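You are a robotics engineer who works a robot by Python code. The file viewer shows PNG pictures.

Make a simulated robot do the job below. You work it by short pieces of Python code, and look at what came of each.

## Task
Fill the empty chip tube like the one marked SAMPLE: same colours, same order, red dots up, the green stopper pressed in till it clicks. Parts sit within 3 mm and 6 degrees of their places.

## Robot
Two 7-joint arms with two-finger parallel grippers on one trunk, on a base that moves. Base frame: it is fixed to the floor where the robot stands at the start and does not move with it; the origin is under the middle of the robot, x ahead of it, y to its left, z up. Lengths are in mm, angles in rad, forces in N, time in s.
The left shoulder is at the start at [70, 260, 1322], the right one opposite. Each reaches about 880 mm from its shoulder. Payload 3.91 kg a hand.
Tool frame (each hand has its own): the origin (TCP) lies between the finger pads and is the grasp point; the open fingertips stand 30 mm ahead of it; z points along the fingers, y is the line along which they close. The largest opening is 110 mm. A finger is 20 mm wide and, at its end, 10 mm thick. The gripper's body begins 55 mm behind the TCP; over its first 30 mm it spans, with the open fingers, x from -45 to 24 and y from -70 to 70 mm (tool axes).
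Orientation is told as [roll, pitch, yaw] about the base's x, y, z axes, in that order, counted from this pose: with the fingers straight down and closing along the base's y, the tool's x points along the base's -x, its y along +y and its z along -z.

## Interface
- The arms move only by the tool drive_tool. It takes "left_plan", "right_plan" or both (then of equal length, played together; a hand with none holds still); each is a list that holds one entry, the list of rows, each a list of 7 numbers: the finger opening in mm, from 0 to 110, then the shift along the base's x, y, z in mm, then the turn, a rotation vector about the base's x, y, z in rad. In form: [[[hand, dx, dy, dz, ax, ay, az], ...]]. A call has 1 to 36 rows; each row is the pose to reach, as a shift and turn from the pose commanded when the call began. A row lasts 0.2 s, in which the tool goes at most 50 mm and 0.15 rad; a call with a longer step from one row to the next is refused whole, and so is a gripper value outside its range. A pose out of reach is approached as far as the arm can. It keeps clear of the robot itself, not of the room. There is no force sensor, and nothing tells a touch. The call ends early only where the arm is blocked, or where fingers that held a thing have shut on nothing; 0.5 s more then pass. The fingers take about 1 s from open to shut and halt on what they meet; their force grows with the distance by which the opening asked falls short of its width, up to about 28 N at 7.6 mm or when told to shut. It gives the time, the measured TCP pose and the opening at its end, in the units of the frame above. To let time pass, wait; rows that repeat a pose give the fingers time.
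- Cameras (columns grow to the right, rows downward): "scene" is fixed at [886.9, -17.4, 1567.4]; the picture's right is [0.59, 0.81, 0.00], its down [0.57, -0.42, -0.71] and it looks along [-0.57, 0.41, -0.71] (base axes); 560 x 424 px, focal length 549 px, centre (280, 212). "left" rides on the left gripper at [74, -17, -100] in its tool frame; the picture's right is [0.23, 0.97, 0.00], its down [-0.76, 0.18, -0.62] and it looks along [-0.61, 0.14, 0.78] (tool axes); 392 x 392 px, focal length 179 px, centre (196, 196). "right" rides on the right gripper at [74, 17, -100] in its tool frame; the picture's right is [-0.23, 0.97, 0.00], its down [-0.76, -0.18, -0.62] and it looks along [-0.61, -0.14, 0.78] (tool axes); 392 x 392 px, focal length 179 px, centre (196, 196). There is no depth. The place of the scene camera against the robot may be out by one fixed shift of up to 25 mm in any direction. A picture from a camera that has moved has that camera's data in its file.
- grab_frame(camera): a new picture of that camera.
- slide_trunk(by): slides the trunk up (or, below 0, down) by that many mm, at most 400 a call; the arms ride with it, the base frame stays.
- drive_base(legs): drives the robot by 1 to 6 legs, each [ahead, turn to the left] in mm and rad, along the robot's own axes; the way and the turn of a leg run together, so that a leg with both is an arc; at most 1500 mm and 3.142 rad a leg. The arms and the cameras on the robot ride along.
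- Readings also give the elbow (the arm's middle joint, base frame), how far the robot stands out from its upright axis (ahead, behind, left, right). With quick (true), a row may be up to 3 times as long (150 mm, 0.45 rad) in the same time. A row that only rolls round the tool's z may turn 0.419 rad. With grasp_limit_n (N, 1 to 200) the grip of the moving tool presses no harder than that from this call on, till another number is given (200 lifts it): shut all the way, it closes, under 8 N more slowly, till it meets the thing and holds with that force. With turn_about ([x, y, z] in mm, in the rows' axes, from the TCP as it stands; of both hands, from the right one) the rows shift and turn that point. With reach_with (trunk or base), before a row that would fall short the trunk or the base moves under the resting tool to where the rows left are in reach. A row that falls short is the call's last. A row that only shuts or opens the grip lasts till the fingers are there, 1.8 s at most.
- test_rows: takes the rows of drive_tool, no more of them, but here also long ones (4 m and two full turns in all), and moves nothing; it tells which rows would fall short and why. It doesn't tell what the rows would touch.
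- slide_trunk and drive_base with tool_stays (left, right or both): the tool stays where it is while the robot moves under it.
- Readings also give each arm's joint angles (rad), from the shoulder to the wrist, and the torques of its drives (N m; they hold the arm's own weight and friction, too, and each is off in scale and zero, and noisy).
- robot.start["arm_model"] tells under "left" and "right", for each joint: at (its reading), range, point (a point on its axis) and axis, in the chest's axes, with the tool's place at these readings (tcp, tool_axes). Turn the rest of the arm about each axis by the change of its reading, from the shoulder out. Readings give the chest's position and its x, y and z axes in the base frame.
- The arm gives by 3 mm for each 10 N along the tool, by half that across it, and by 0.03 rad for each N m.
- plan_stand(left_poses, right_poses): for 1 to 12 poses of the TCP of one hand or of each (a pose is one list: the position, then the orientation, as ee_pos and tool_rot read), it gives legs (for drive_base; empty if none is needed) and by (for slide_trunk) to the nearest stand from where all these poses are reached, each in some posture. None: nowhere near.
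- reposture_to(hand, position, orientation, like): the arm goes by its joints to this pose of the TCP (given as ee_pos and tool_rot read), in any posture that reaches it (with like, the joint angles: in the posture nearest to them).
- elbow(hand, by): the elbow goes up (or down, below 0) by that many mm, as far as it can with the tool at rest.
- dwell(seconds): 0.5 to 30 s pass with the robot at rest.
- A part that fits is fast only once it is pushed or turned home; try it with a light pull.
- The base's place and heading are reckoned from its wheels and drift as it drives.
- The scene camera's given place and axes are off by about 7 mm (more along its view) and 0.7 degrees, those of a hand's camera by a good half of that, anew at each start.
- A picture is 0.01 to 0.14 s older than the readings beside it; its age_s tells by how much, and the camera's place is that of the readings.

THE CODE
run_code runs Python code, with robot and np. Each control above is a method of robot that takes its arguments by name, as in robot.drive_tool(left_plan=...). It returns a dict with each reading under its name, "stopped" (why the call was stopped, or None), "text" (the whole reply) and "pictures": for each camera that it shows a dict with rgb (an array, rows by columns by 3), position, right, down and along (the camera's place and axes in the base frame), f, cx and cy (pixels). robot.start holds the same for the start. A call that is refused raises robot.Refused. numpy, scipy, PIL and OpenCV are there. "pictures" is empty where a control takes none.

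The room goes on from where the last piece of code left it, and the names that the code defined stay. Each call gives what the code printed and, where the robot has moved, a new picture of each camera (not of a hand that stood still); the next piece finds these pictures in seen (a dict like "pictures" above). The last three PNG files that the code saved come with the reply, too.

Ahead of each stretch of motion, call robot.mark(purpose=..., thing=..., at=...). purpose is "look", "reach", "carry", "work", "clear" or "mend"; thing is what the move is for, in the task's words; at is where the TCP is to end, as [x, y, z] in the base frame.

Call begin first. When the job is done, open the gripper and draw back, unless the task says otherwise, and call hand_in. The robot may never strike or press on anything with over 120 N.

Request:
begin()

```text
The code runs in /workdir/runs/start0.
time_s: 0.0
left_ee_pos: [441.0, 474.8, 1153.8]
left_tool_rot: [0.0, 0.0, 0.0]
left_finger_gap: 109.9
left_joint angles: [-0.593, 2.218, 0.403, 1.955, -1.098, 0.377, 2.367]
left_joint torques: [16.32, 11.01, 6.69, -3.74, -0.06, 0.13, 0.21]
left_elbow: [225.9, 553.4, 1502.0]
right_ee_pos: [310.1, 58.7, 1161.4]
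right_tool_rot: [0.0, 0.001, 0.0]
right_finger_gap: 110.0
right_joint angles: [2.094, -0.188, -1.662, 2.072, -1.143, 0.356, -2.398]
right_joint torques: [15.2, 5.47, 6.85, -1.99, 0.07, 0.05, -0.03]
right_elbow: [385.8, -160.1, 1500.0]
trunk travel left (down, up): [-832.0, 108.0]
robot x, y, heading: [0.9, 0.8, 0.002]
stands out: [494.0, 284.0, 639.0, 326.0]
chest position: [0.5, -0.7, 1321.2]
chest axes: [[1.0, 0.0, -0.0001], [0.0, 1.0, -0.0003], [0.0001, 0.0003, 1.0]]
at 0 s; pictures: scene, right, left
```

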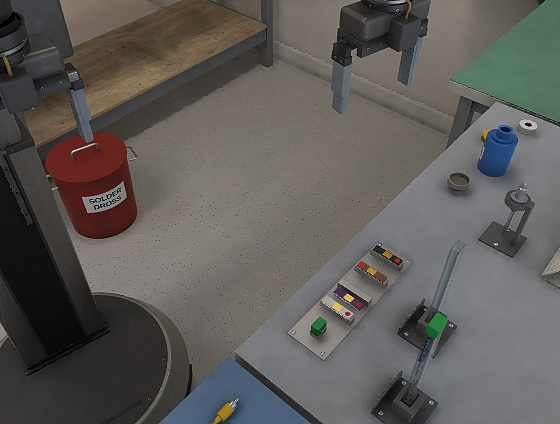

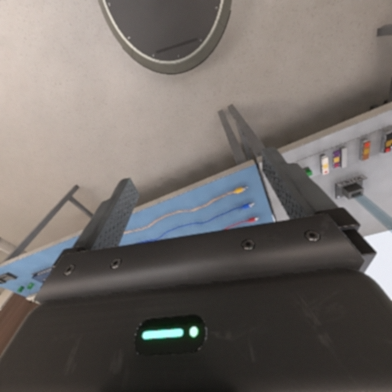

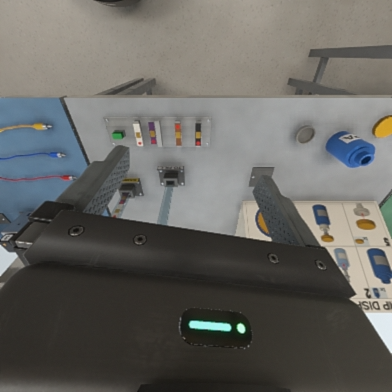

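```python
from PIL import Image
import numpy as np, json
print(robot.start.keys())
print(robot.start['arm_model'])
P=robot.start['pictures']
for k,v in P.items():
    print(k,{a:b for a,b in v.items() if a!='rgb'})
def crop(p,box,s,name,mode=Image.LANCZOS):
    im=Image.fromarray(p['rgb'] if isinstance(p,dict) else p).crop(box)
    im=im.resize((int(im.width*s),int(im.height*s)),mode); im.save(name)
crop(P['scene'],(270,220,490,424),5,'a.png')
crop(P['left'],(90,100,230,230),7,'b.png')
```

```text
dict_keys(['stopped', 'text', 'time_s', 'left_ee_pos', 'left_tool_rot', 'left_finger_gap', 'left_joint angles', 'left_joint torques', 'left_elbow', 'right_ee_pos', 'right_tool_rot', 'right_finger_gap', 'right_joint angles', 'right_joint torques', 'right_elbow', 'trunk travel left (down, up)', 'robot x, y, heading', 'stands out', 'chest position', 'chest axes', 'pictures', 'arm_model'])
{'left': {'at': [-0.59289, 2.21901, 0.40317, 1.95547, -1.09746, 0.37751, 2.36719], 'range': [[-1.15192, 2.96706], [-0.40143, 2.56563], [-2.56563, 2.56563], [0.03491, 2.51327], [-1.46608, 1.46608], [-2.00713, 2.00713], [-3.00197, 3.00197]], 'point': [[69.8, 187.4, 0.1], [69.8, 259.8, 0.2], [108.1, 350.3, 57.0], [226.5, 554.1, 181.8], [419.4, 453.9, 94.9], [439.9, 473.9, 22.8], [439.9, 473.9, -32.2]], 'axis': [[0.0, -1.0, -0.0003], [0.8294, 0.0001, -0.5586], [-0.3373, -0.7971, -0.5009], [-0.0842, 0.5555, -0.8272], [-0.6644, -0.65, -0.3689], [-0.6993, 0.7148, 0.0001], [-0.0002, -0.0003, 1.0]], 'slides': [False, False, False, False, False, False, False], 'tcp': [439.9, 473.9, -167.2], 'tool_axes': [[-1.0, -0.0001, -0.0002], [-0.0001, 1.0, 0.0003], [0.0002, 0.0003, -1.0]]}, 'right': {'at': [2.09527, -0.18832, -1.66225, 2.07205, -1.14337, 0.3564, -2.39791], 'range': [[-1.15192, 2.96706], [-0.40143, 2.56563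], [-2.56563, 2.56563], [0.03491, 2.51327], [-1.46608, 1.46608], [-2.00713, 2.00713], [-3.00197, 3.00197]], 'point': [[69.8, -188.1, 0.0], [69.8, -260.5, 0.0], [166.3, -239.3, 55.9], [388.0, -159.4, 180.9], [291.0, 38.5, 101.8], [310.8, 56.9, 29.1], [310.8, 56.9, -25.9]], 'axis': [[0.0, -1.0, -0.0003], [0.5008, 0.0002, -0.8655], [0.8502, 0.1871, 0.492], [-0.5135, 0.0895, 0.8534], [0.6901, 0.6341, 0.3488], [-0.677, 0.736, 0.0012], [-0.0009, 0.0007, -1.0]], 'slides': [False, False, False, False, False, False, False], 'tcp': [310.7, 57.0, -160.9], 'tool_axes': [[-1.0, 0.0001, 0.0009], [0.0001, 1.0, 0.0007], [-0.0009, 0.0007, -1.0]]}}
scene {'position': array([ 886.9,  -17.4, 1567.4]), 'right': array([0.5874, 0.8093, 0.    ]), 'down': array([ 0.5733, -0.4161, -0.7058]), 'along': array([-0.5712,  0.4146, -0.7084]), 'f': 549.2, 'cx': 280.0, 'cy': 212.0, 'age_s': 0.072}
right {'position': array([ 235.6,   74.1, 1260.6]), 'right': array([0.2278, 0.9737, 0.    ]), 'down': array([ 0.7621, -0.1783,  0.6224]), 'along': array([ 0.6061, -0.1418, -0.7826]), 'f': 178.7, 'cx': 196.0, 'cy': 196.0, 'age_s': 0.038}
left {'position': array([ 366.1,  457.1, 1253.8]), 'right': array([-0.2277,  0.9737, -0.0015]), 'down': array([0.7625, 0.1793, 0.6215]), 'along': array([ 0.6055,  0.1404, -0.7833]), 'f': 178.7, 'cx': 196.0, 'cy': 196.0, 'age_s': 0.044}
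at 0 s; pictures: a.png, b.png
```

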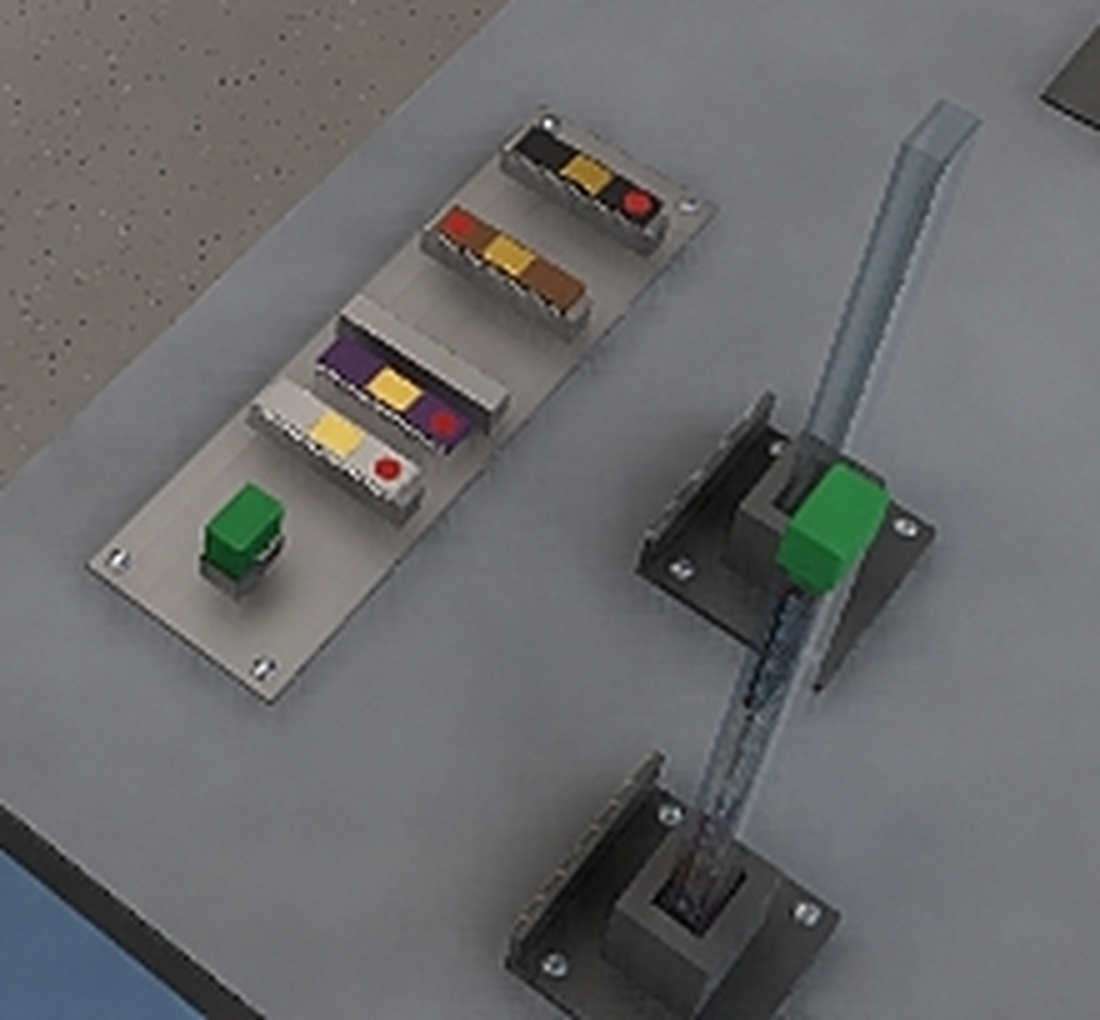

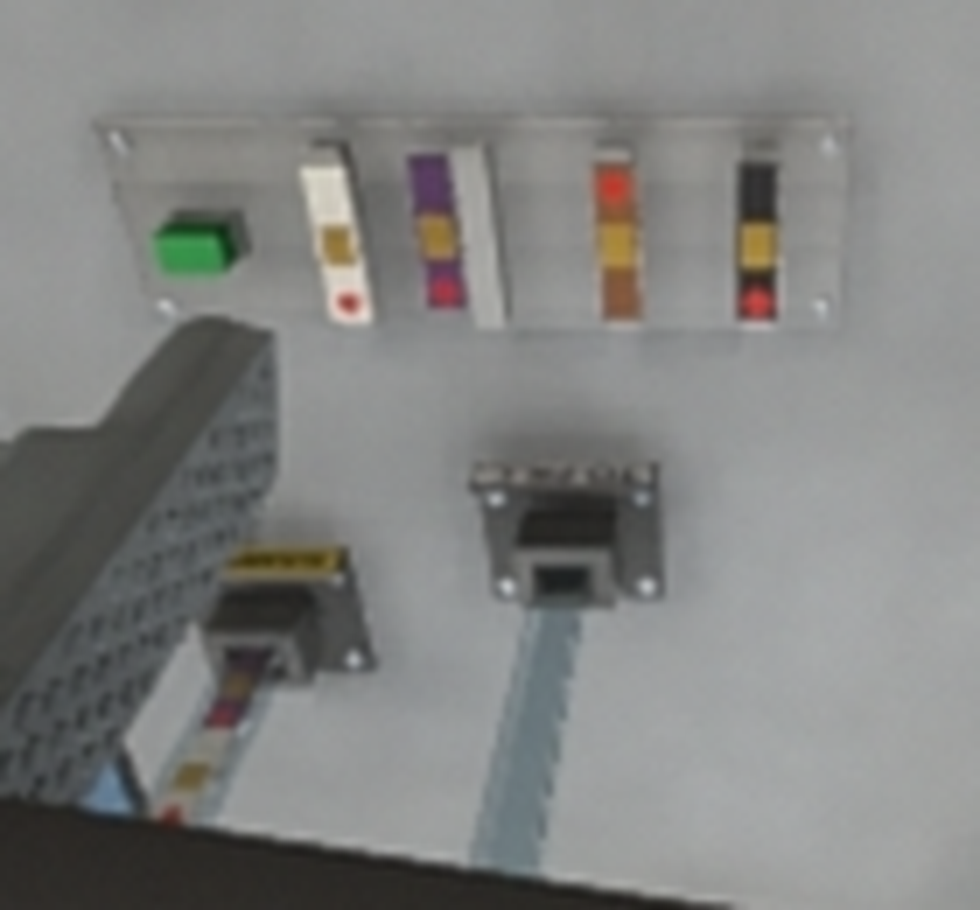

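```python
def ray(p,u,v):
    d=np.array(p['along'])+np.array(p['right'])*(u-p['cx'])/p['f']+np.array(p['down'])*(v-p['cy'])/p['f']
    return np.array(p['position'],float),d/np.linalg.norm(d)
def tri(*obs):
    A=np.zeros((3,3));b=np.zeros(3);R=[]
    for p,u,v in obs:
        o,d=ray(p,u,v);M=np.eye(3)-np.outer(d,d);A+=M;b+=M@o;R.append((o,M))
    x=np.linalg.solve(A,b)
    return x.round(1),[round(float(np.linalg.norm(M@(x-o))),1) for o,M in R]
def proj(p,X):
    d=np.array(X,float)-p['position']
    z=d@p['along']
    return np.stack([p['cx']+p['f']*(d@p['right'])/z,p['cy']+p['f']*(d@p['down'])/z],-1)
def onz(p,u,v,z):
    o,d=ray(p,u,v);return (o+d*(z-o[2])/d[2]).round(1)
def avg(cam,n=6):
    fr=[robot.grab_frame(camera=cam)['pictures'][cam] for i in range(n)]
    p=dict(fr[-1]);p['rgb']=np.mean([f['rgb'] for f in fr],0).round().astype(np.uint8);return p
S0=avg('scene');L0=avg('left');R0=avg('right')
s=lambda x,y:(S0,270+x/5,220+y/5)
l=lambda x,y:(L0,90+x/7,100+y/7)
for n,a,b in [('black dot',(637,203),(757,302)),('black gold',(588,175),(757,245)),('brown dot',(459,223),(612,187)),('brown gold',(509,256),(617,245)),('purp dot',(444,424),(445,291)),('purp gold',(394,388),(437,236)),('white dot',(387,468),(348,302)),('white gold',(337,433),(338,246)),('stopper',(243,515),(192,252)),
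 ('screw1',(118,558),(118,140)),('screw2',(263,667),(167,307)),('screw3',(549,123),(828,145)),('screw4',(688,206),(820,307)),('es1',(681,568),(496,497)),('es4',(905,526),(646,585)),('ss4',(806,912),(353,659))]:
    print(n,tri(s(*a),l(*b)))
crop(S0,(360,230,490,424),6,'a.png')
crop(R0,(292,120,392,240),8,'b.png')
crop(L0,(90,160,200,230),9,'c.png')
```

```text
black dot (array([521.3, 496.3, 851.9]), [2.4, 2.4])
black gold (array([502.7, 491.6, 851.9]), [2.6, 2.6])
brown dot (array([494.1, 442.2, 852.9]), [4.0, 4.0])
brown gold (array([512.9, 447.1, 850.7]), [3.4, 3.4])
purp dot (array([545.7, 391.7, 838.6]), [4.3, 4.3])
purp gold (array([526.6, 387.5, 840. ]), [4.7, 4.7])
white dot (array([552.5, 361.4, 847.9]), [4.8, 4.8])
white gold (array([533.7, 357.3, 848.1]), [5.2, 5.2])
stopper (array([543.5, 312.1, 853.7]), [6.1, 6.1])
screw1 (array([521.8, 281.5, 829.7]), [6.4, 6.4])
screw2 (array([577. , 294.3, 829.1]), [5.9, 5.9])
screw3 (array([470.6, 506.7, 839.4]), [3.2, 3.2])
screw4 (array([524.4, 519.9, 836.5]), [1.8, 1.8])
es1 (array([626.1, 417.5, 833.6]), [3.6, 3.6])
es4 (array([655.1, 483.2, 833.4]), [1.2, 1.2])
ss4 (array([724.6, 367. , 828.5]), [2.2, 2.2])
at 0 s; pictures: a.png, b.png, c.png
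```

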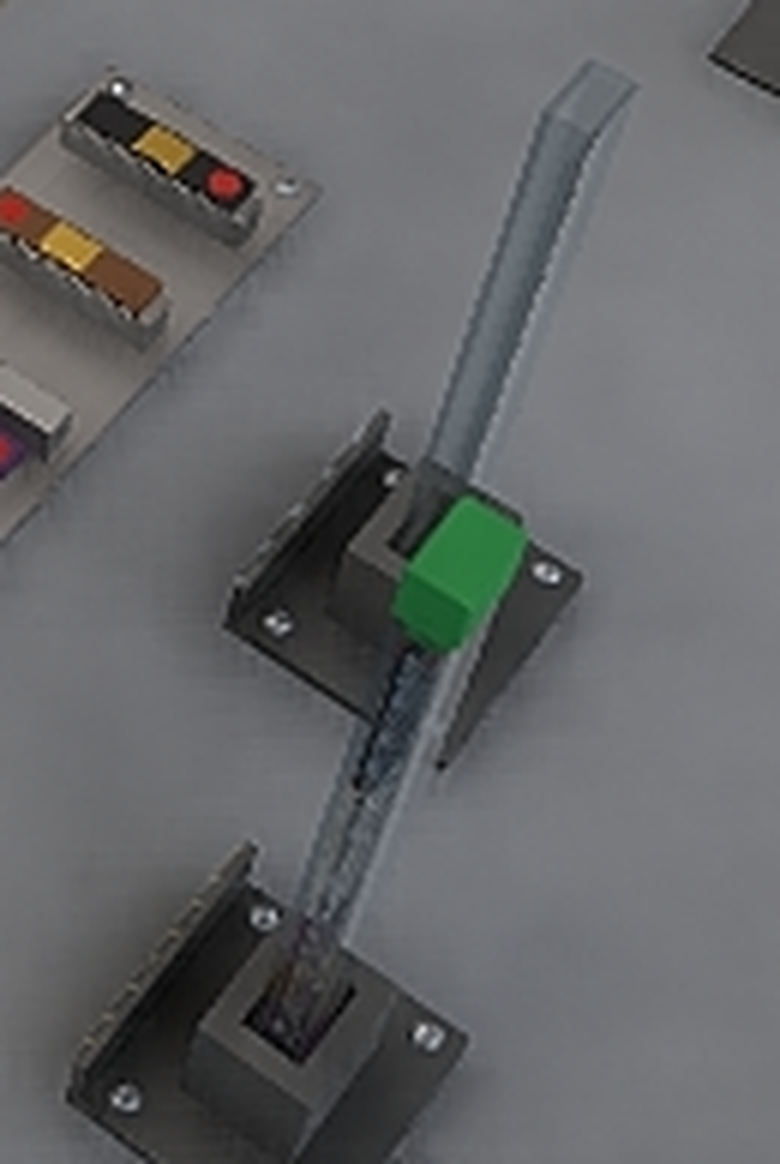

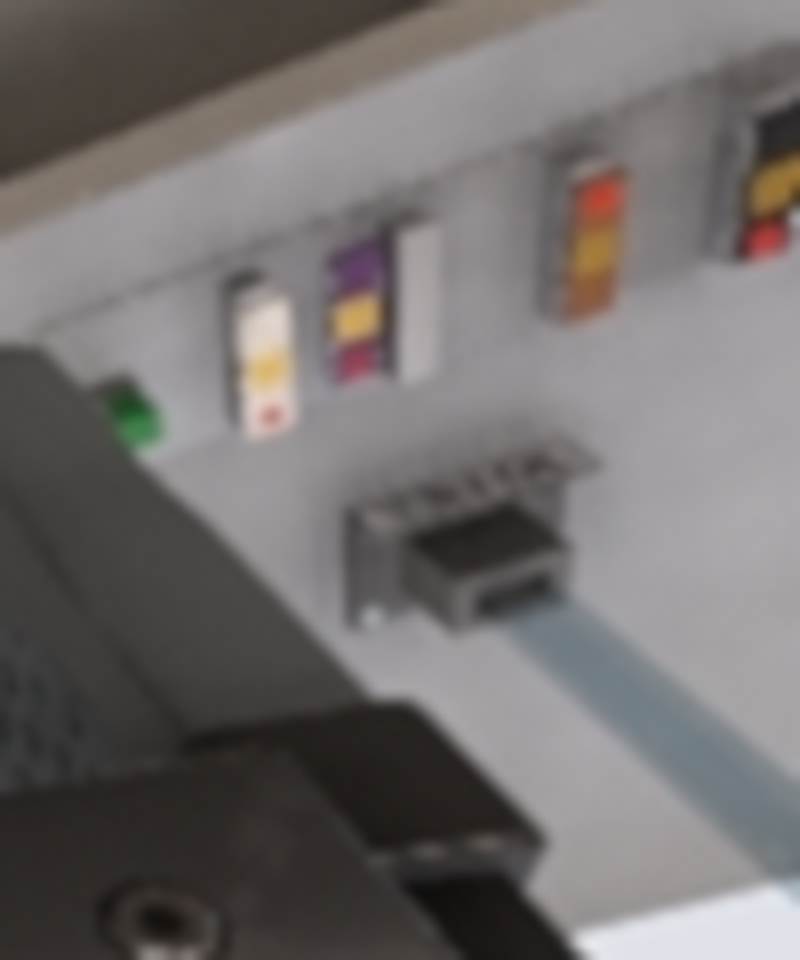

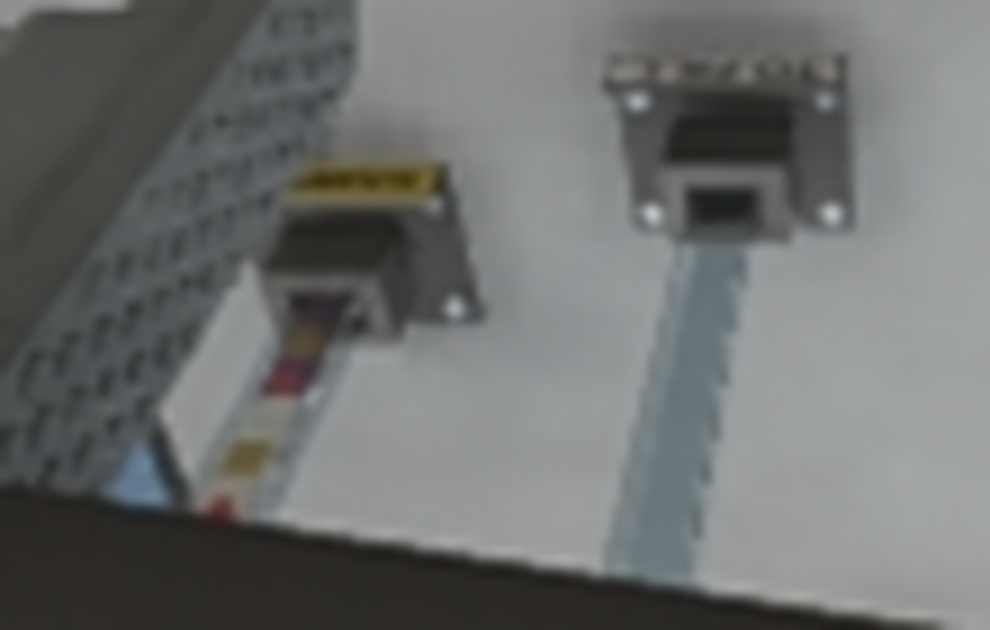

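```python
from scipy.spatial.transform import Rotation as Rot
from PIL import ImageDraw
R00=np.diag([-1.,1,-1])
def Rtool(rpy): return Rot.from_euler('xyz',rpy).as_matrix()@R00
def overlay(p,box,s,name,pts=(),lines=(),col=(255,0,0)):
    im=Image.fromarray(p['rgb']).crop(box); im=im.resize((int(im.width*s),int(im.height*s)),Image.LANCZOS)
    d=ImageDraw.Draw(im)
    f=lambda X:tuple((proj(p,X)-np.array(box[:2]))*s)
    for X in pts:
        x,y=f(X); d.ellipse([x-2,y-2,x+2,y+2],fill=col)
    for a,b in lines: d.line([f(a),f(b)],fill=col)
    im.save(name)
st=robot.start
def fingerpts(pos,rpy,gap):
    R=Rtool(rpy);return [np.array(pos)+R@np.array([x,sy*(gap/2+t),30]) for x in(-10,10) for sy in(-1,1) for t in(0,10)]
overlay(S0,(320,0,440,125),8,'a.png',fingerpts(st['left_ee_pos'],st['left_tool_rot'],110))
overlay(S0,(0,0,120,160),6,'b.png',fingerpts(st['right_ee_pos'],st['right_tool_rot'],110))
overlay(L0,(30,100,350,290),4,'c.png',fingerpts(st['left_ee_pos'],st['left_tool_rot'],110))
for z in (980,1000,1020): print(onz(S0,458,246,z),onz(S0,437.5,322,z))
r=lambda x,y:(R0,292+x/8,120+y/8)
for n,a,b in [('black dot',(765,240),(757,302)),('brown dot',(600,196),(612,187)),('purp gold',(356,318),(437,236)),('white dot',(271,415),(348,302)),('es',(372,615),(506,585))]:
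    print(n,tri(r(*a),l(*b)))
```

```text
[617.2 491.2 980. ] [687.9 372.  980. ]
[ 626.4  473.8 1000. ] [ 694.7  358.8 1000. ]
[ 635.6  456.5 1020. ] [ 701.4  345.5 1020. ]
black dot (array([528.8, 499.6, 837.5]), [0.3, 0.3])
brown dot (array([501.9, 444.8, 836.8]), [0.0, 0.0])
purp gold (array([535.5, 388.8, 827.2]), [0.7, 0.7])
white dot (array([561.5, 362.3, 837.2]), [0.7, 0.7])
es (array([676.2, 427.9, 825.2]), [1.1, 1.1])
at 0 s; pictures: a.png, b.png, c.png
```

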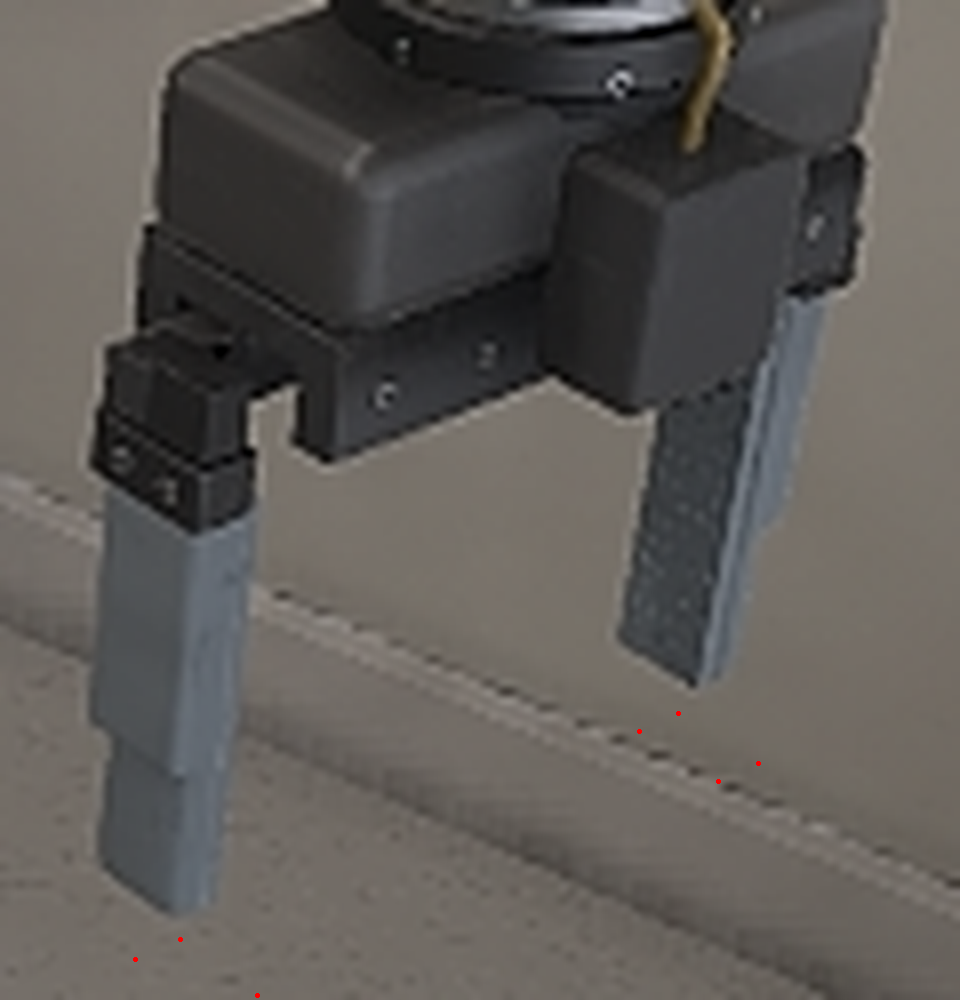

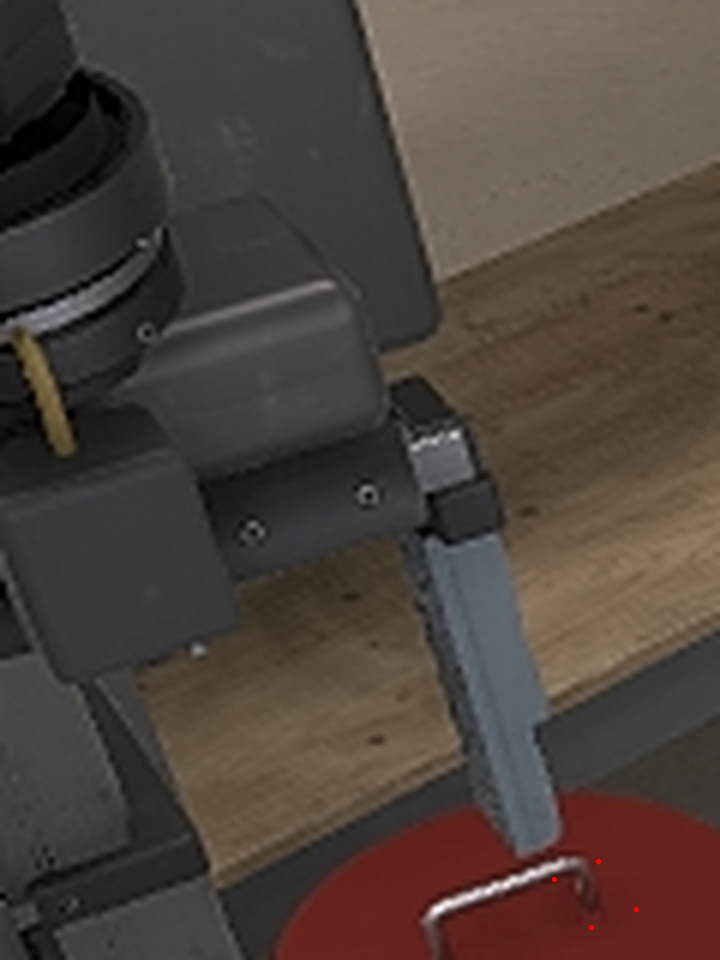

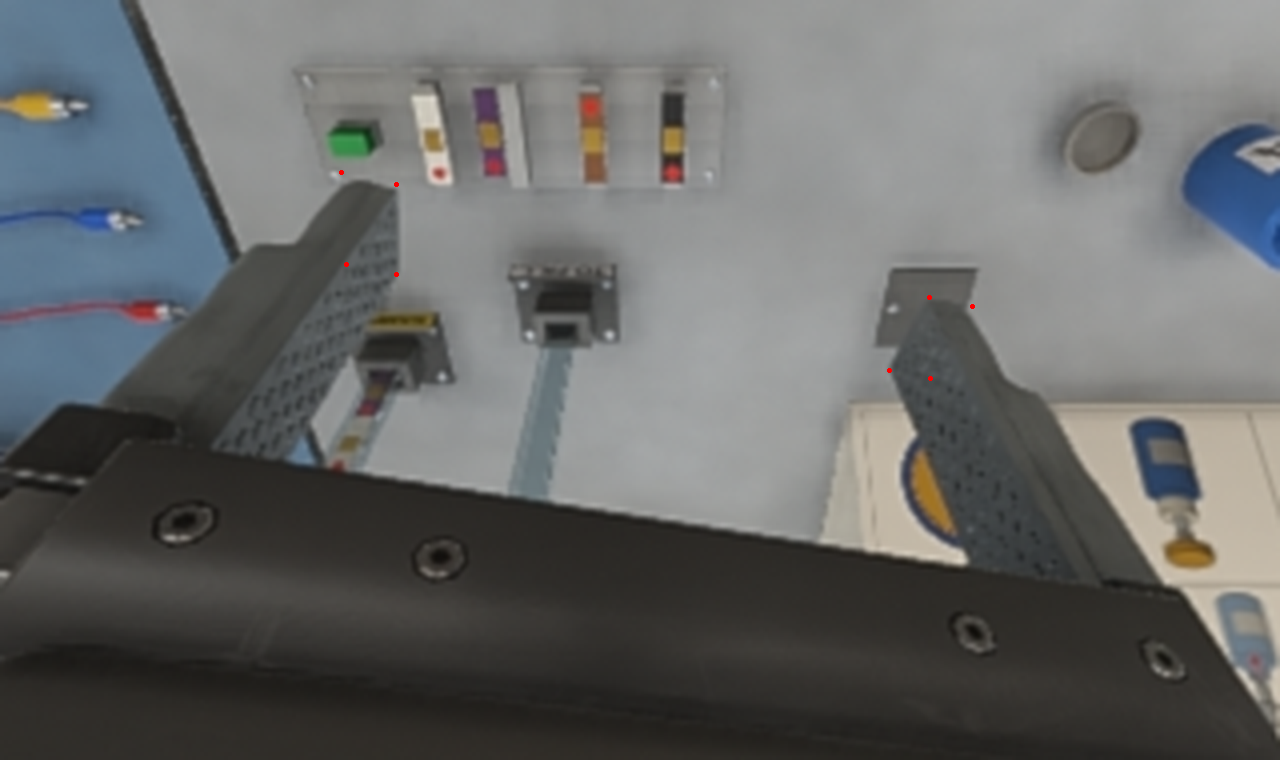

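```python
cmd={'left':[np.array([440.3,474.1,1153.8]),Rot.identity(),110.],'right':[np.array([310.1,57.5,1161.]),Rot.identity(),110.]}
def ori(yaw,pitch=0,roll=0): return Rot.from_euler('xyz',[roll,pitch,yaw])
def mkrows(way,hand='left',v=35,w=0.13):
    p0,r0,g0=cmd[hand];rows=[];p,r,g=p0,r0,g0
    for wp in way:
        p1=np.array(wp[0],float);r1=wp[1] if wp[1] is not None else r;g1=wp[2] if wp[2] is not None else g
        vv=wp[3] if len(wp)>3 else v
        dr=(r1*r.inv()).as_rotvec()
        n=max(1,int(np.ceil(max(np.linalg.norm(p1-p)/vv,np.linalg.norm(dr)/w)-1e-6)))
        for i in range(1,n+1):
            t=i/n
            rr=Rot.from_rotvec(dr*t)*r
            rows.append([float(g+(g1-g)*t)]+[float(x) for x in p+(p1-p)*t-p0]+[float(x) for x in (rr*r0.inv()).as_rotvec()])
        p,r,g=p1,r1,g1
    return rows,[p,r,g]
last=None
def go(way,hand='left',v=35,w=0.13,**kw):
    global last
    rows,end=mkrows(way,hand,v,w)
    res=robot.drive_tool(**{hand+'_plan':[rows]},**kw);last=res
    cmd[hand]=end
    print('rows',len(rows),'stopped',res['stopped'],'t',res['time_s'],'cmd',end[0].round(1),end[1].as_euler('xyz').round(3),'| pos',res[hand+'_ee_pos'],res[hand+'_tool_rot'],'gap',res[hand+'_finger_gap'])
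    print('  q',res[hand+'_joint angles'],'tau',res[hand+'_joint torques'],'chest',res['chest position'])
    return res
def test(way,hand='left'):
    rows,end=mkrows(way,hand,150,0.45)
    print(robot.test_rows(**{hand+'_plan':[rows]})['text'])
V={}
def snap(name,cam='left',n=6):
    p=avg(cam,n);h='left' if cam=='scene' else cam
    p['cmd']=(cmd[h][0].copy(),cmd[h][1],cmd[h][2]);p['cam']=cam
    if last: p['ee']=(last[h+'_ee_pos'],last[h+'_tool_rot'],last[h+'_finger_gap'])
    V[name]=p;return p
for n,p,c in(('L0',L0,'left'),('R0',R0,'right'),('S0',S0,'scene')):
    h='left' if c=='scene' else c
    p['cmd']=tuple(cmd[h]);p['cam']=c;p['ee']=(st[h+'_ee_pos'],st[h+'_tool_rot'],110);V[n]=p
YT=0.232
test([((535,389,900),ori(YT-np.pi/2),70),((535,389,853),None,70),((535,404,900),ori(YT),40),((540,404,860),None,40),((540,420,1050),ori(YT,-0.7),40),((635,450,1050),ori(YT,-np.pi/2),40),((635,450,1010),ori(YT,-np.pi/2),40)])
robot.mark(purpose='reach',thing='purple chip',at=[536,385,853])
go([((505,415,1000),ori(-0.55),88)])
L1=snap('L1')
crop(L1,(0,0,392,260),3,'a.png')
print(L1['position'])
```

```text
left hand would fall short: row 3, 4, 5, 6, 7, 8, 9, 10, 13, 14 (row 3: joint 1, 2 at its end (1 is at the shoulder); short by 71.0 mm and 0.332 rad; another posture of the arm reaches the last pose; with reach_with the robot looks for a place from which the rows are in reach)
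rows 6 stopped None t 1.9 cmd [ 505.  415. 1000.] [ 0.    0.   -0.55] | pos [505.0, 414.0, 999.5] [-0.002, -0.001, -0.548] gap 88.0
  q [-1.115, 2.433, 0.475, 1.763, -0.744, 0.202, 1.967] tau [22.6, 4.38, 5.53, -2.73, -0.02, 0.02, 0.25] chest [0.0, -0.7, 1321.2]
[ 432.3  438.7 1100.5]
at 2 s; pictures: scene, left, a.png
```

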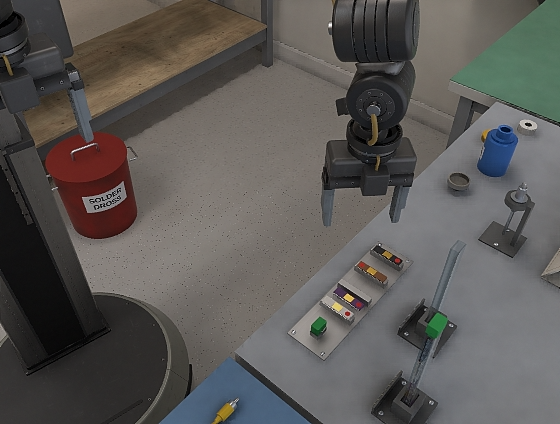

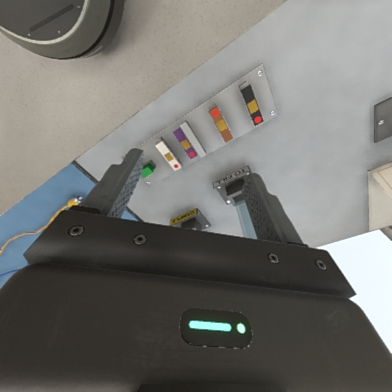

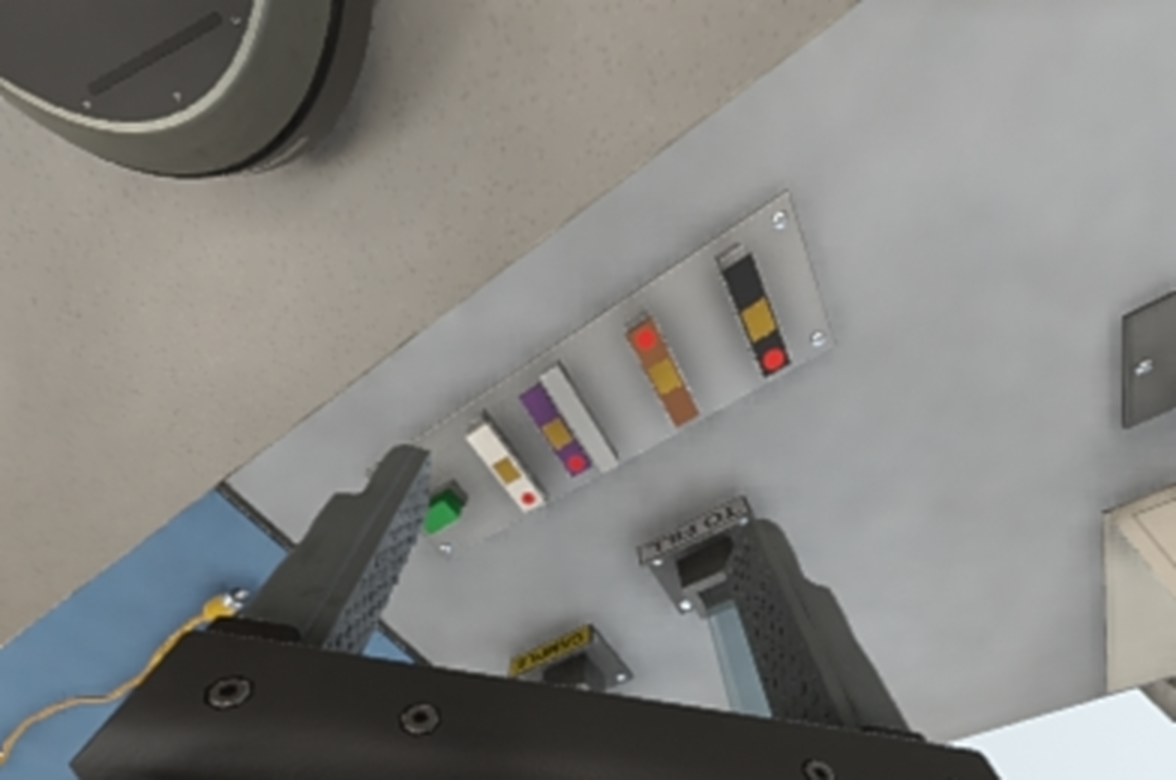

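```python
S1=snap('S1','scene')
AM=robot.start['arm_model']['left']
def fk(q,chest=np.array([0,0,1321.2]),AM=AM):
    R=np.eye(3);t=np.zeros(3);pts=[]
    for i in range(7):
        p=np.array(AM['point'][i]);a=np.array(AM['axis'][i]);a/=np.linalg.norm(a)
        pts.append(R@p+t+chest)
        Ri=Rot.from_rotvec(a*(q[i]-AM['at'][i])).as_matrix()
        t=R@(p-Ri@p)+t;R=R@Ri
    return R@np.array(AM['tcp'])+t+chest,R@np.array(AM['tool_axes']).T,pts
q=last['left_joint angles'];print(fk(q)[:2],fk(q)[2][3],last['left_elbow'])
from scipy.optimize import least_squares
rg=np.array(AM['range'])
def ik(p,r,ez,cz,q0):
    Rt=r.as_matrix()@R00
    def f(q):
        a,R,pts=fk(q,np.array([0,0,cz]))
        return np.r_[a-p,200*Rot.from_matrix(R@Rt.T).as_rotvec(),0.05*(pts[3][2]-cz-ez)]
    s_=least_squares(f,np.clip(q0,rg[:,0]+.01,rg[:,1]-.01),bounds=(rg[:,0],rg[:,1]))
    return s_.x.round(2),np.abs(s_.fun[:6]).max().round(1),fk(s_.x,np.array([0,0,cz]))[2][3].round()
poses=[((535,389,853),ori(YT-np.pi/2)),((540,404,860),ori(YT)),((635,450,1020),ori(YT,-np.pi/2)),((658,457,1070),ori(YT))]
for cz in (1321,1220):
  for ez in (50,-50,-150):
    print(cz,ez)
    for p,r_ in poses: print('   ',*ik(np.array(p),r_,ez,cz,np.array([-0.3,1.5,0,1.7,-0.7,0.2,1.5])))
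print(robot.plan_stand(left_poses=[list(p)+list(r_.as_euler('xyz')) for p,r_ in poses])['text'])
test([((535,389,900),ori(YT-np.pi/2),70),((535,389,853),None,70)])
```

```text
(array([ 505.77440406,  413.6814921 , 1000.60174284]), array([[-8.52027780e-01,  5.23493656e-01,  1.78113896e-03],
       [ 5.23490558e-01,  8.52029345e-01, -1.91419567e-03],
       [-2.51962168e-03, -6.98518274e-04, -9.99996647e-01]])) [ 348.18975162  495.31986208 1427.20523874] [347.9, 496.4, 1426.0]
1321 50
    [ 1.6   0.57 -2.57  1.42 -0.6   0.15  1.15] 0.1 [ 398.  449. 1305.]
    [ 1.61  0.59 -2.57  1.39 -0.61  0.18  2.68] 0.1 [ 395.  456. 1308.]
    [ 1.3   0.79 -2.57  1.53  1.41 -0.96  1.3 ] 0.4 [ 331.  516. 1222.]
    [ 1.78  0.47 -2.36  0.74 -1.21  0.63  2.12] 0.0 [ 415.  410. 1371.]
1321 -50
    [ 1.47  0.67 -2.22  1.37 -0.85  0.05  0.98] 0.0 [ 377.  476. 1271.]
    [ 1.46  0.7  -2.18  1.34 -0.89  0.06  2.49] 0.0 [ 372.  484. 1271.]
    [ 1.3   0.79 -2.57  1.53  1.41 -0.96  1.3 ] 0.1 [ 332.  516. 1221.]
    [ 1.66  0.4  -2.07  0.39 -1.47  0.46  1.79] 0.4 [ 429.  382. 1338.]
1321 -150
    [ 1.02  0.73 -1.25  1.23 -1.36 -0.35  0.63] 0.0 [ 331.  490. 1171.]
    [ 1.01  0.74 -1.19  1.19 -1.4  -0.37  2.14] 0.0 [ 329.  493. 1171.]
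    [ 0.97  0.93 -1.93  1.58  1.19 -0.73  1.09] 0.0 [ 270.  545. 1171.]
    [ 1.55  0.23 -2.57  0.05 -1.47  1.    1.69] 0.9 [ 442.  330. 1289.]
1220 50
    [ 1.81  0.67 -2.47  1.6  -0.82  0.17  1.14] 0.0 [ 375.  480. 1270.]
    [ 1.81  0.7  -2.45  1.56 -0.85  0.19  2.66] 0.0 [ 369.  488. 1270.]
    [ 1.56  0.93 -2.57  1.82  1.31 -0.98  1.19] 0.2 [ 311.  552. 1192.]
    [-1.15  2.57  0.89  0.94 -1.33  0.52  2.13] 16.4 [ 380.  446. 1337.]
1220 -50
    [ 1.4   0.82 -1.64  1.5  -1.37 -0.1   0.9 ] 0.0 [ 346.  516. 1170.]
    [ 1.39  0.84 -1.6   1.45 -1.4  -0.1   2.41] 0.0 [ 342.  520. 1170.]
    [ 1.44  0.99 -2.35  1.83  1.22 -0.92  1.12] 0.0 [ 290.  565. 1170.]
    [-1.15  2.57  0.89  0.94 -1.33  0.52  2.13] 16.4 [ 380.  446. 1337.]
1220 -150
    [ 1.3   0.82 -1.46  1.47 -1.47 -0.17  0.86] 0.2 [ 341.  515. 1148.]
    [ 1.32  0.83 -1.47  1.44 -1.47 -0.15  2.39] 0.2 [ 339.  519. 1155.]
    [ 0.74  1.06 -1.28  1.86  0.88 -0.76  0.87] 0.0 [ 220.  575. 1070.]
    [-1.15  2.57  0.89  0.94 -1.33  0.52  2.13] 16.4 [ 380.  446. 1337.]
legs: [[75.0, 0.0]]
by: 0.0
left hand would fall short: row 1, 2, 3 (row 1: joint 1, 2 at its end (1 is at the shoulder); short by 19.0 mm and 0.14 rad; another posture of the arm reaches the last pose; with reach_with the robot looks for a place from which the rows are in reach)
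at 2 s; pictures: scene
```

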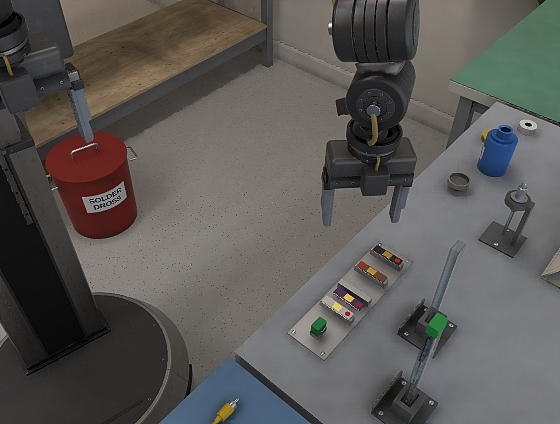

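```python
import warnings;warnings.filterwarnings('ignore')
def ikm(p,r,ch,q0):
    Rt=r.as_matrix()@R00
    def f(q):
        a,R,pts=fk(q,ch)
        m=np.minimum(q-rg[:,0],rg[:,1]-q)
        return np.r_[a-p,200*Rot.from_matrix(R@Rt.T).as_rotvec(),3*np.exp(-m/0.15)]
    s_=least_squares(f,np.clip(q0,rg[:,0]+.01,rg[:,1]-.01),bounds=(rg[:,0],rg[:,1]),max_nfev=60)
    q=s_.x;m=np.minimum(q-rg[:,0],rg[:,1]-q)
    return q.round(2),np.abs(s_.fun[:6]).max().round(1),m.min().round(2),int(m.argmin())+1
poses=[((552,312,855),ori(YT)),((540,404,855),ori(YT)),((635,450,1020),ori(YT,-np.pi/2)),((658,457,1055),ori(YT))]
import time;t0=time.time()
for bx in (0,100,170):
  for cz in (1200,1120,1040):
    print(bx,cz,[tuple(float(x) for x in ikm(np.array(p),r_,np.array([bx,0,cz]),np.array(q))[1:]) for p,r_ in poses])
print('other')
for bx in (0,75):
  for cz in (1321,1400):
    print(bx,cz,[tuple(float(x) for x in ikm(np.array(p),r_,np.array([bx,0,cz]),np.array([1.3,.7,-1.8,1.3,0,0,1.8]))[1:]) for p,r_ in poses])
print(time.time()-t0)
```

```text
0 1200 [(22.6, 0.0, 1.0), (4.9, 0.0, 1.0), (17.3, 0.0, 1.0), (16.7, 0.0, 2.0)]
0 1120 [(2.4, 0.0, 1.0), (0.1, 0.09, 1.0), (0.1, 0.11, 1.0), (27.9, 0.0, 2.0)]
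0 1040 [(0.1, 0.03, 2.0), (0.0, 0.15, 2.0), (0.0, 0.38, 1.0), (45.1, 0.0, 2.0)]
100 1200 [(9.0, 0.0, 1.0), (0.1, 0.07, 1.0), (26.9, 0.0, 1.0), (0.0, 0.14, 2.0)]
100 1120 [(7.3, 0.0, 7.0), (0.0, 0.17, 7.0), (7.1, 0.0, 1.0), (0.2, 0.06, 2.0)]
100 1040 [(6.3, 0.0, 7.0), (0.0, 0.17, 7.0), (0.0, 0.11, 4.0), (9.3, 0.0, 5.0)]
170 1200 [(14.2, 0.0, 7.0), (0.1, 0.13, 1.0), (0.0, 0.11, 4.0), (0.0, 0.26, 2.0)]
170 1120 [(19.1, 0.0, 7.0), (0.1, 0.08, 7.0), (2.6, 0.0, 4.0), (0.0, 0.17, 2.0)]
170 1040 [(22.6, 0.0, 7.0), (0.1, 0.06, 7.0), (15.4, 0.0, 4.0), (0.2, 0.05, 2.0)]
other
0 1321 [(0.0, 0.41, 7.0), (0.0, 0.49, 5.0), (0.0, 0.56, 5.0), (0.0, 0.25, 5.0)]
0 1400 [(0.0, 0.52, 5.0), (0.0, 0.57, 5.0), (0.0, 0.56, 5.0), (0.0, 0.32, 5.0)]
75 1321 [(0.0, 0.29, 7.0), (0.0, 0.48, 7.0), (0.0, 0.48, 5.0), (0.0, 0.29, 5.0)]
75 1400 [(0.0, 0.46, 7.0), (0.0, 0.58, 5.0), (0.0, 0.49, 5.0), (0.0, 0.37, 5.0)]
1.956120491027832
at 2 s; pictures: none, as the robot has not moved
```

```python
q=np.array(last['left_joint angles'])
for tgt,yaw in (((505,415,1000),-0.9),((490,400,1030),-1.0),((450,470,1060),-0.9)):
  for ez in (150,100,50,0):
    q1,e,el=ik(np.array(tgt),ori(yaw),ez,1321,np.array([1.3,.7,-1.8,1.3,0,0,1.8]))
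    print(tgt,ez,q1,e,el)
    print('   ',[tuple(int(x) for x in fk(q+(q1-q)*t)[0]) for t in (.15,.3,.5,.7,.85)])
```

```text
(505, 415, 1000) 150 [ 1.99  0.76 -2.57  1.75 -0.84  0.18  1.58] 0.1 [ 342.  507. 1414.]
    [(442, 598, 1070), (346, 659, 1037), (319, 568, 922), (385, 417, 882), (441, 370, 912)]
(505, 415, 1000) 100 [ 1.99  0.76 -2.57  1.75 -0.84  0.18  1.58] 0.0 [ 342.  507. 1414.]
    [(442, 598, 1070), (346, 659, 1037), (319, 568, 922), (385, 417, 882), (441, 370, 912)]
(505, 415, 1000) 50 [ 1.83  0.87 -2.24  1.72 -1.09  0.1   1.49] 0.0 [ 329.  532. 1371.]
    [(451, 593, 1075), (358, 667, 1059), (317, 609, 954), (378, 474, 900), (440, 410, 923)]
(505, 415, 1000) 0 [ 1.6   0.93 -1.83  1.68 -1.34 -0.01  1.42] 0.0 [ 319.  546. 1321.]
    [(461, 586, 1077), (374, 669, 1075), (321, 640, 984), (373, 524, 922), (438, 446, 935)]
(490, 400, 1030) 150 [ 2.08  0.76 -2.57  1.86 -0.88  0.18  1.55] 0.1 [ 332.  509. 1437.]
    [(441, 593, 1073), (347, 647, 1041), (328, 546, 934), (391, 392, 908), (438, 348, 944)]
(490, 400, 1030) 100 [ 2.03  0.81 -2.45  1.85 -0.97  0.16  1.52] 0.0 [ 328.  520. 1421.]
    [(445, 591, 1076), (352, 651, 1051), (328, 563, 947), (391, 415, 916), (441, 362, 950)]
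(490, 400, 1030) 50 [ 1.83  0.91 -2.08  1.82 -1.24  0.08  1.46] 0.0 [ 318.  543. 1371.]
    [(453, 585, 1079), (363, 656, 1071), (324, 602, 978), (381, 472, 934), (437, 404, 960)]
(490, 400, 1030) 0 [ 1.59  0.96 -1.69  1.79 -1.47 -0.01  1.41] 0.0 [ 313.  551. 1322.]
    [(461, 578, 1080), (377, 656, 1083), (325, 628, 1004), (371, 516, 951), (430, 438, 968)]
(450, 470, 1060) 150 [ 2.21  0.99 -2.57  1.91 -1.06  0.18  1.46] 0.0 [ 262.  568. 1433.]
    [(445, 594, 1088), (346, 661, 1076), (309, 591, 978), (366, 464, 943), (412, 426, 976)]
(450, 470, 1060) 100 [ 2.17  1.03 -2.48  1.9  -1.12  0.16  1.44] 0.0 [ 259.  573. 1421.]
    [(448, 592, 1090), (350, 663, 1084), (309, 604, 989), (364, 482, 950), (413, 438, 980)]
(450, 470, 1060) 50 [ 1.91  1.12 -2.05  1.87 -1.37  0.09  1.39] 0.0 [ 252.  589. 1371.]
    [(458, 583, 1092), (366, 663, 1102), (309, 635, 1025), (352, 534, 975), (404, 476, 994)]
(450, 470, 1060) 0 [ 1.77  1.15 -1.84  1.86 -1.47  0.06  1.38] 0.1 [ 251.  592. 1350.]
    [(462, 577, 1091), (375, 659, 1108), (312, 645, 1040), (347, 553, 988), (398, 492, 1000)]
at 2 s; pictures: none, as the robot has not moved
```

```python
tgt=np.array([450,480,1050.]);rpy=[0,-0.65,-0.3]
q1,e,el=ik(tgt,ori(rpy[2],rpy[1]),-30,1321,np.array([1.3,.7,-1.8,1.3,0,0,1.8]));print(q1,e,el)
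print('   ',[tuple(int(x) for x in fk(q+(q1-q)*t)[0]) for t in (.15,.3,.5,.7,.85)])
robot.mark(purpose='look',thing='SAMPLE tube (and a posture that reaches the chips)',at=list(tgt))
res=robot.reposture_to(hand='left',position=[float(x) for x in tgt],orientation=rpy,like=[float(x) for x in q1]);last=res
print(res['text'])
cmd['left']=[tgt,ori(rpy[2],rpy[1]),88.]
L2=snap('L2');S2=snap('S2','scene')
crop(L2,(90,60,290,260),5,'a.png')
```

```text
[ 2.34  1.59 -2.57  2.13 -0.73 -0.24  1.67] 0.1 [  94.  638. 1309.]
    [(476, 581, 1117), (385, 680, 1160), (308, 690, 1096), (344, 603, 1022), (403, 525, 1017)]
time_s: 8.8
left_ee_pos: [450.9, 478.7, 1049.9]
left_tool_rot: [-0.002, -0.646, -0.297]
left_finger_gap: 88.0
left_joint angles: [2.035, 1.585, -2.262, 2.131, -0.733, -0.243, 1.688]
left_joint torques: [9.35, -7.27, 8.19, -0.47, 1.28, 0.11, 0.18]
left_elbow: [95.7, 638.3, 1312.7]
right_ee_pos: [310.2, 58.7, 1161.5]
right_tool_rot: [0.0, 0.001, 0.0]
right_finger_gap: 110.0
right_joint angles: [2.096, -0.187, -1.658, 2.07, -1.147, 0.36, -2.4]
right_joint torques: [14.89, 5.52, 6.92, -1.95, 0.05, 0.05, -0.01]
right_elbow: [388.1, -159.1, 1501.8]
trunk travel left (down, up): [-832.0, 108.0]
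robot x, y, heading: [0.9, 0.8, 0.002]
stands out: [490.0, 284.0, 708.0, 326.0]
chest position: [-0.4, 0.7, 1319.4]
chest axes: [[1.0, 0.0, -0.0002], [0.0, 1.0, -0.0002], [0.0002, 0.0002, 1.0]]
at 9 s; pictures: scene, left, a.png
```

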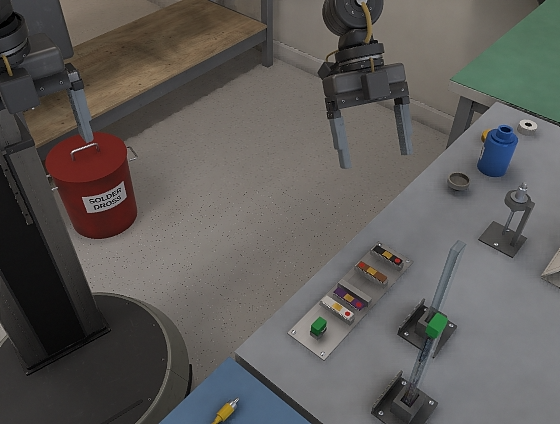

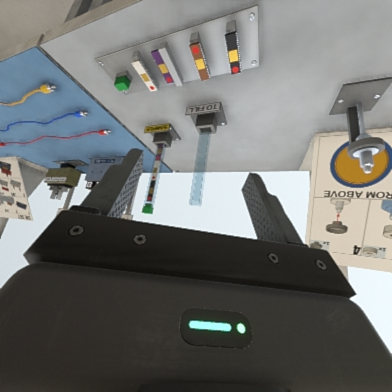

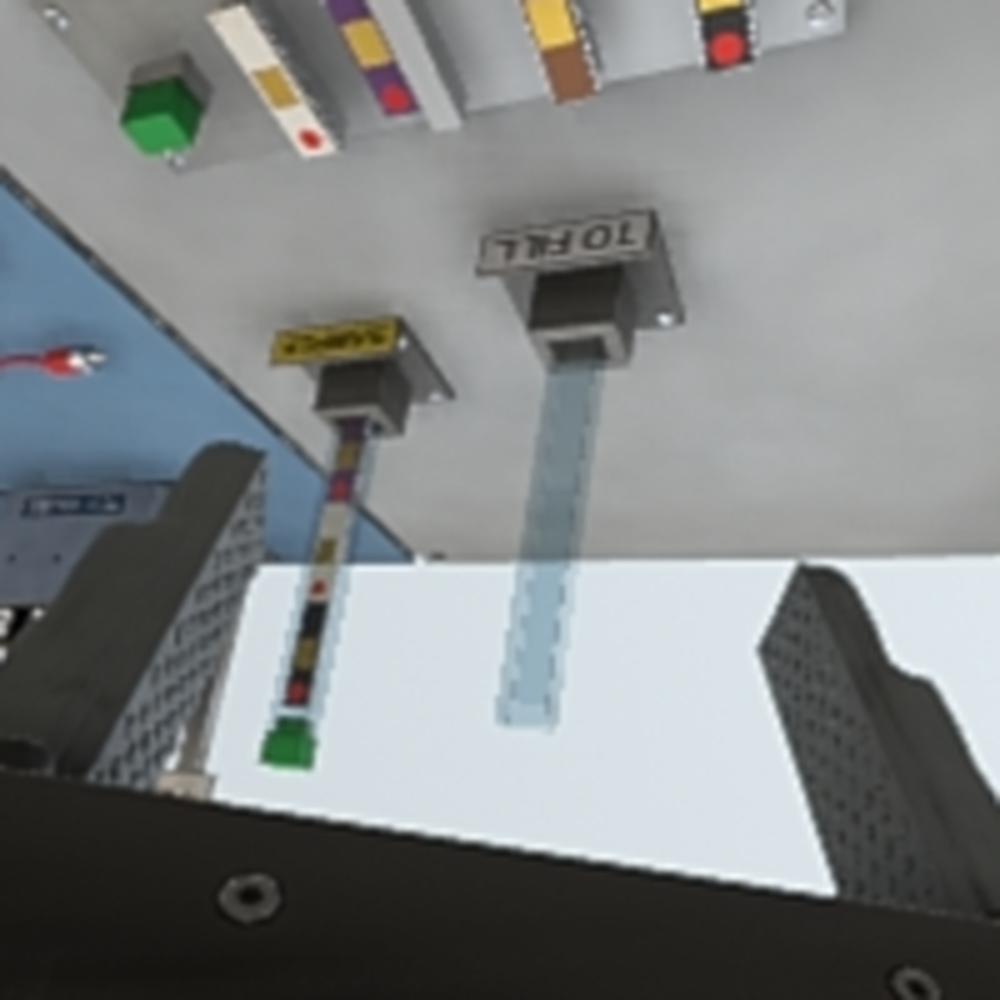

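```python
way=[((515,410,975),ori(-1.0,-0.15),76),((536,386,900),ori(YT-np.pi/2),68)]
test(way+[((535,389,853),None,70),((535,404,900),ori(YT),40),((540,404,860),None,40),((540,420,1050),ori(YT,-0.7),40),((635,450,1050),ori(YT,-np.pi/2),40),((635,450,1010),ori(YT,-np.pi/2),40)])
rows,_=mkrows(way,'left',150,.45)
t=robot.test_rows(left_plan=[rows])['text'];print(t)
if 'would fall short' not in t:
    robot.mark(purpose='reach',thing='purple chip',at=[536,385,853])
    go(way)
    L3=snap('L3');S3=snap('S3','scene')
    crop(L3,(70,0,330,250),4,'a.png')
```

```text
every row is in reach
every row is in reach
rows 10 stopped None t 11.7 cmd [536. 386. 900.] [ 0.     0.    -1.339] | pos [534.9, 383.7, 898.8] [-0.003, 0.0, -1.342] gap 67.9
  q [1.559, 0.71, -2.194, 1.475, -0.942, 0.047, 1.012] tau [24.29, 1.08, 6.34, -1.72, -0.11, 0.07, 0.25] chest [1.9, 1.3, 1321.9]
at 12 s; pictures: scene, left, a.png
```

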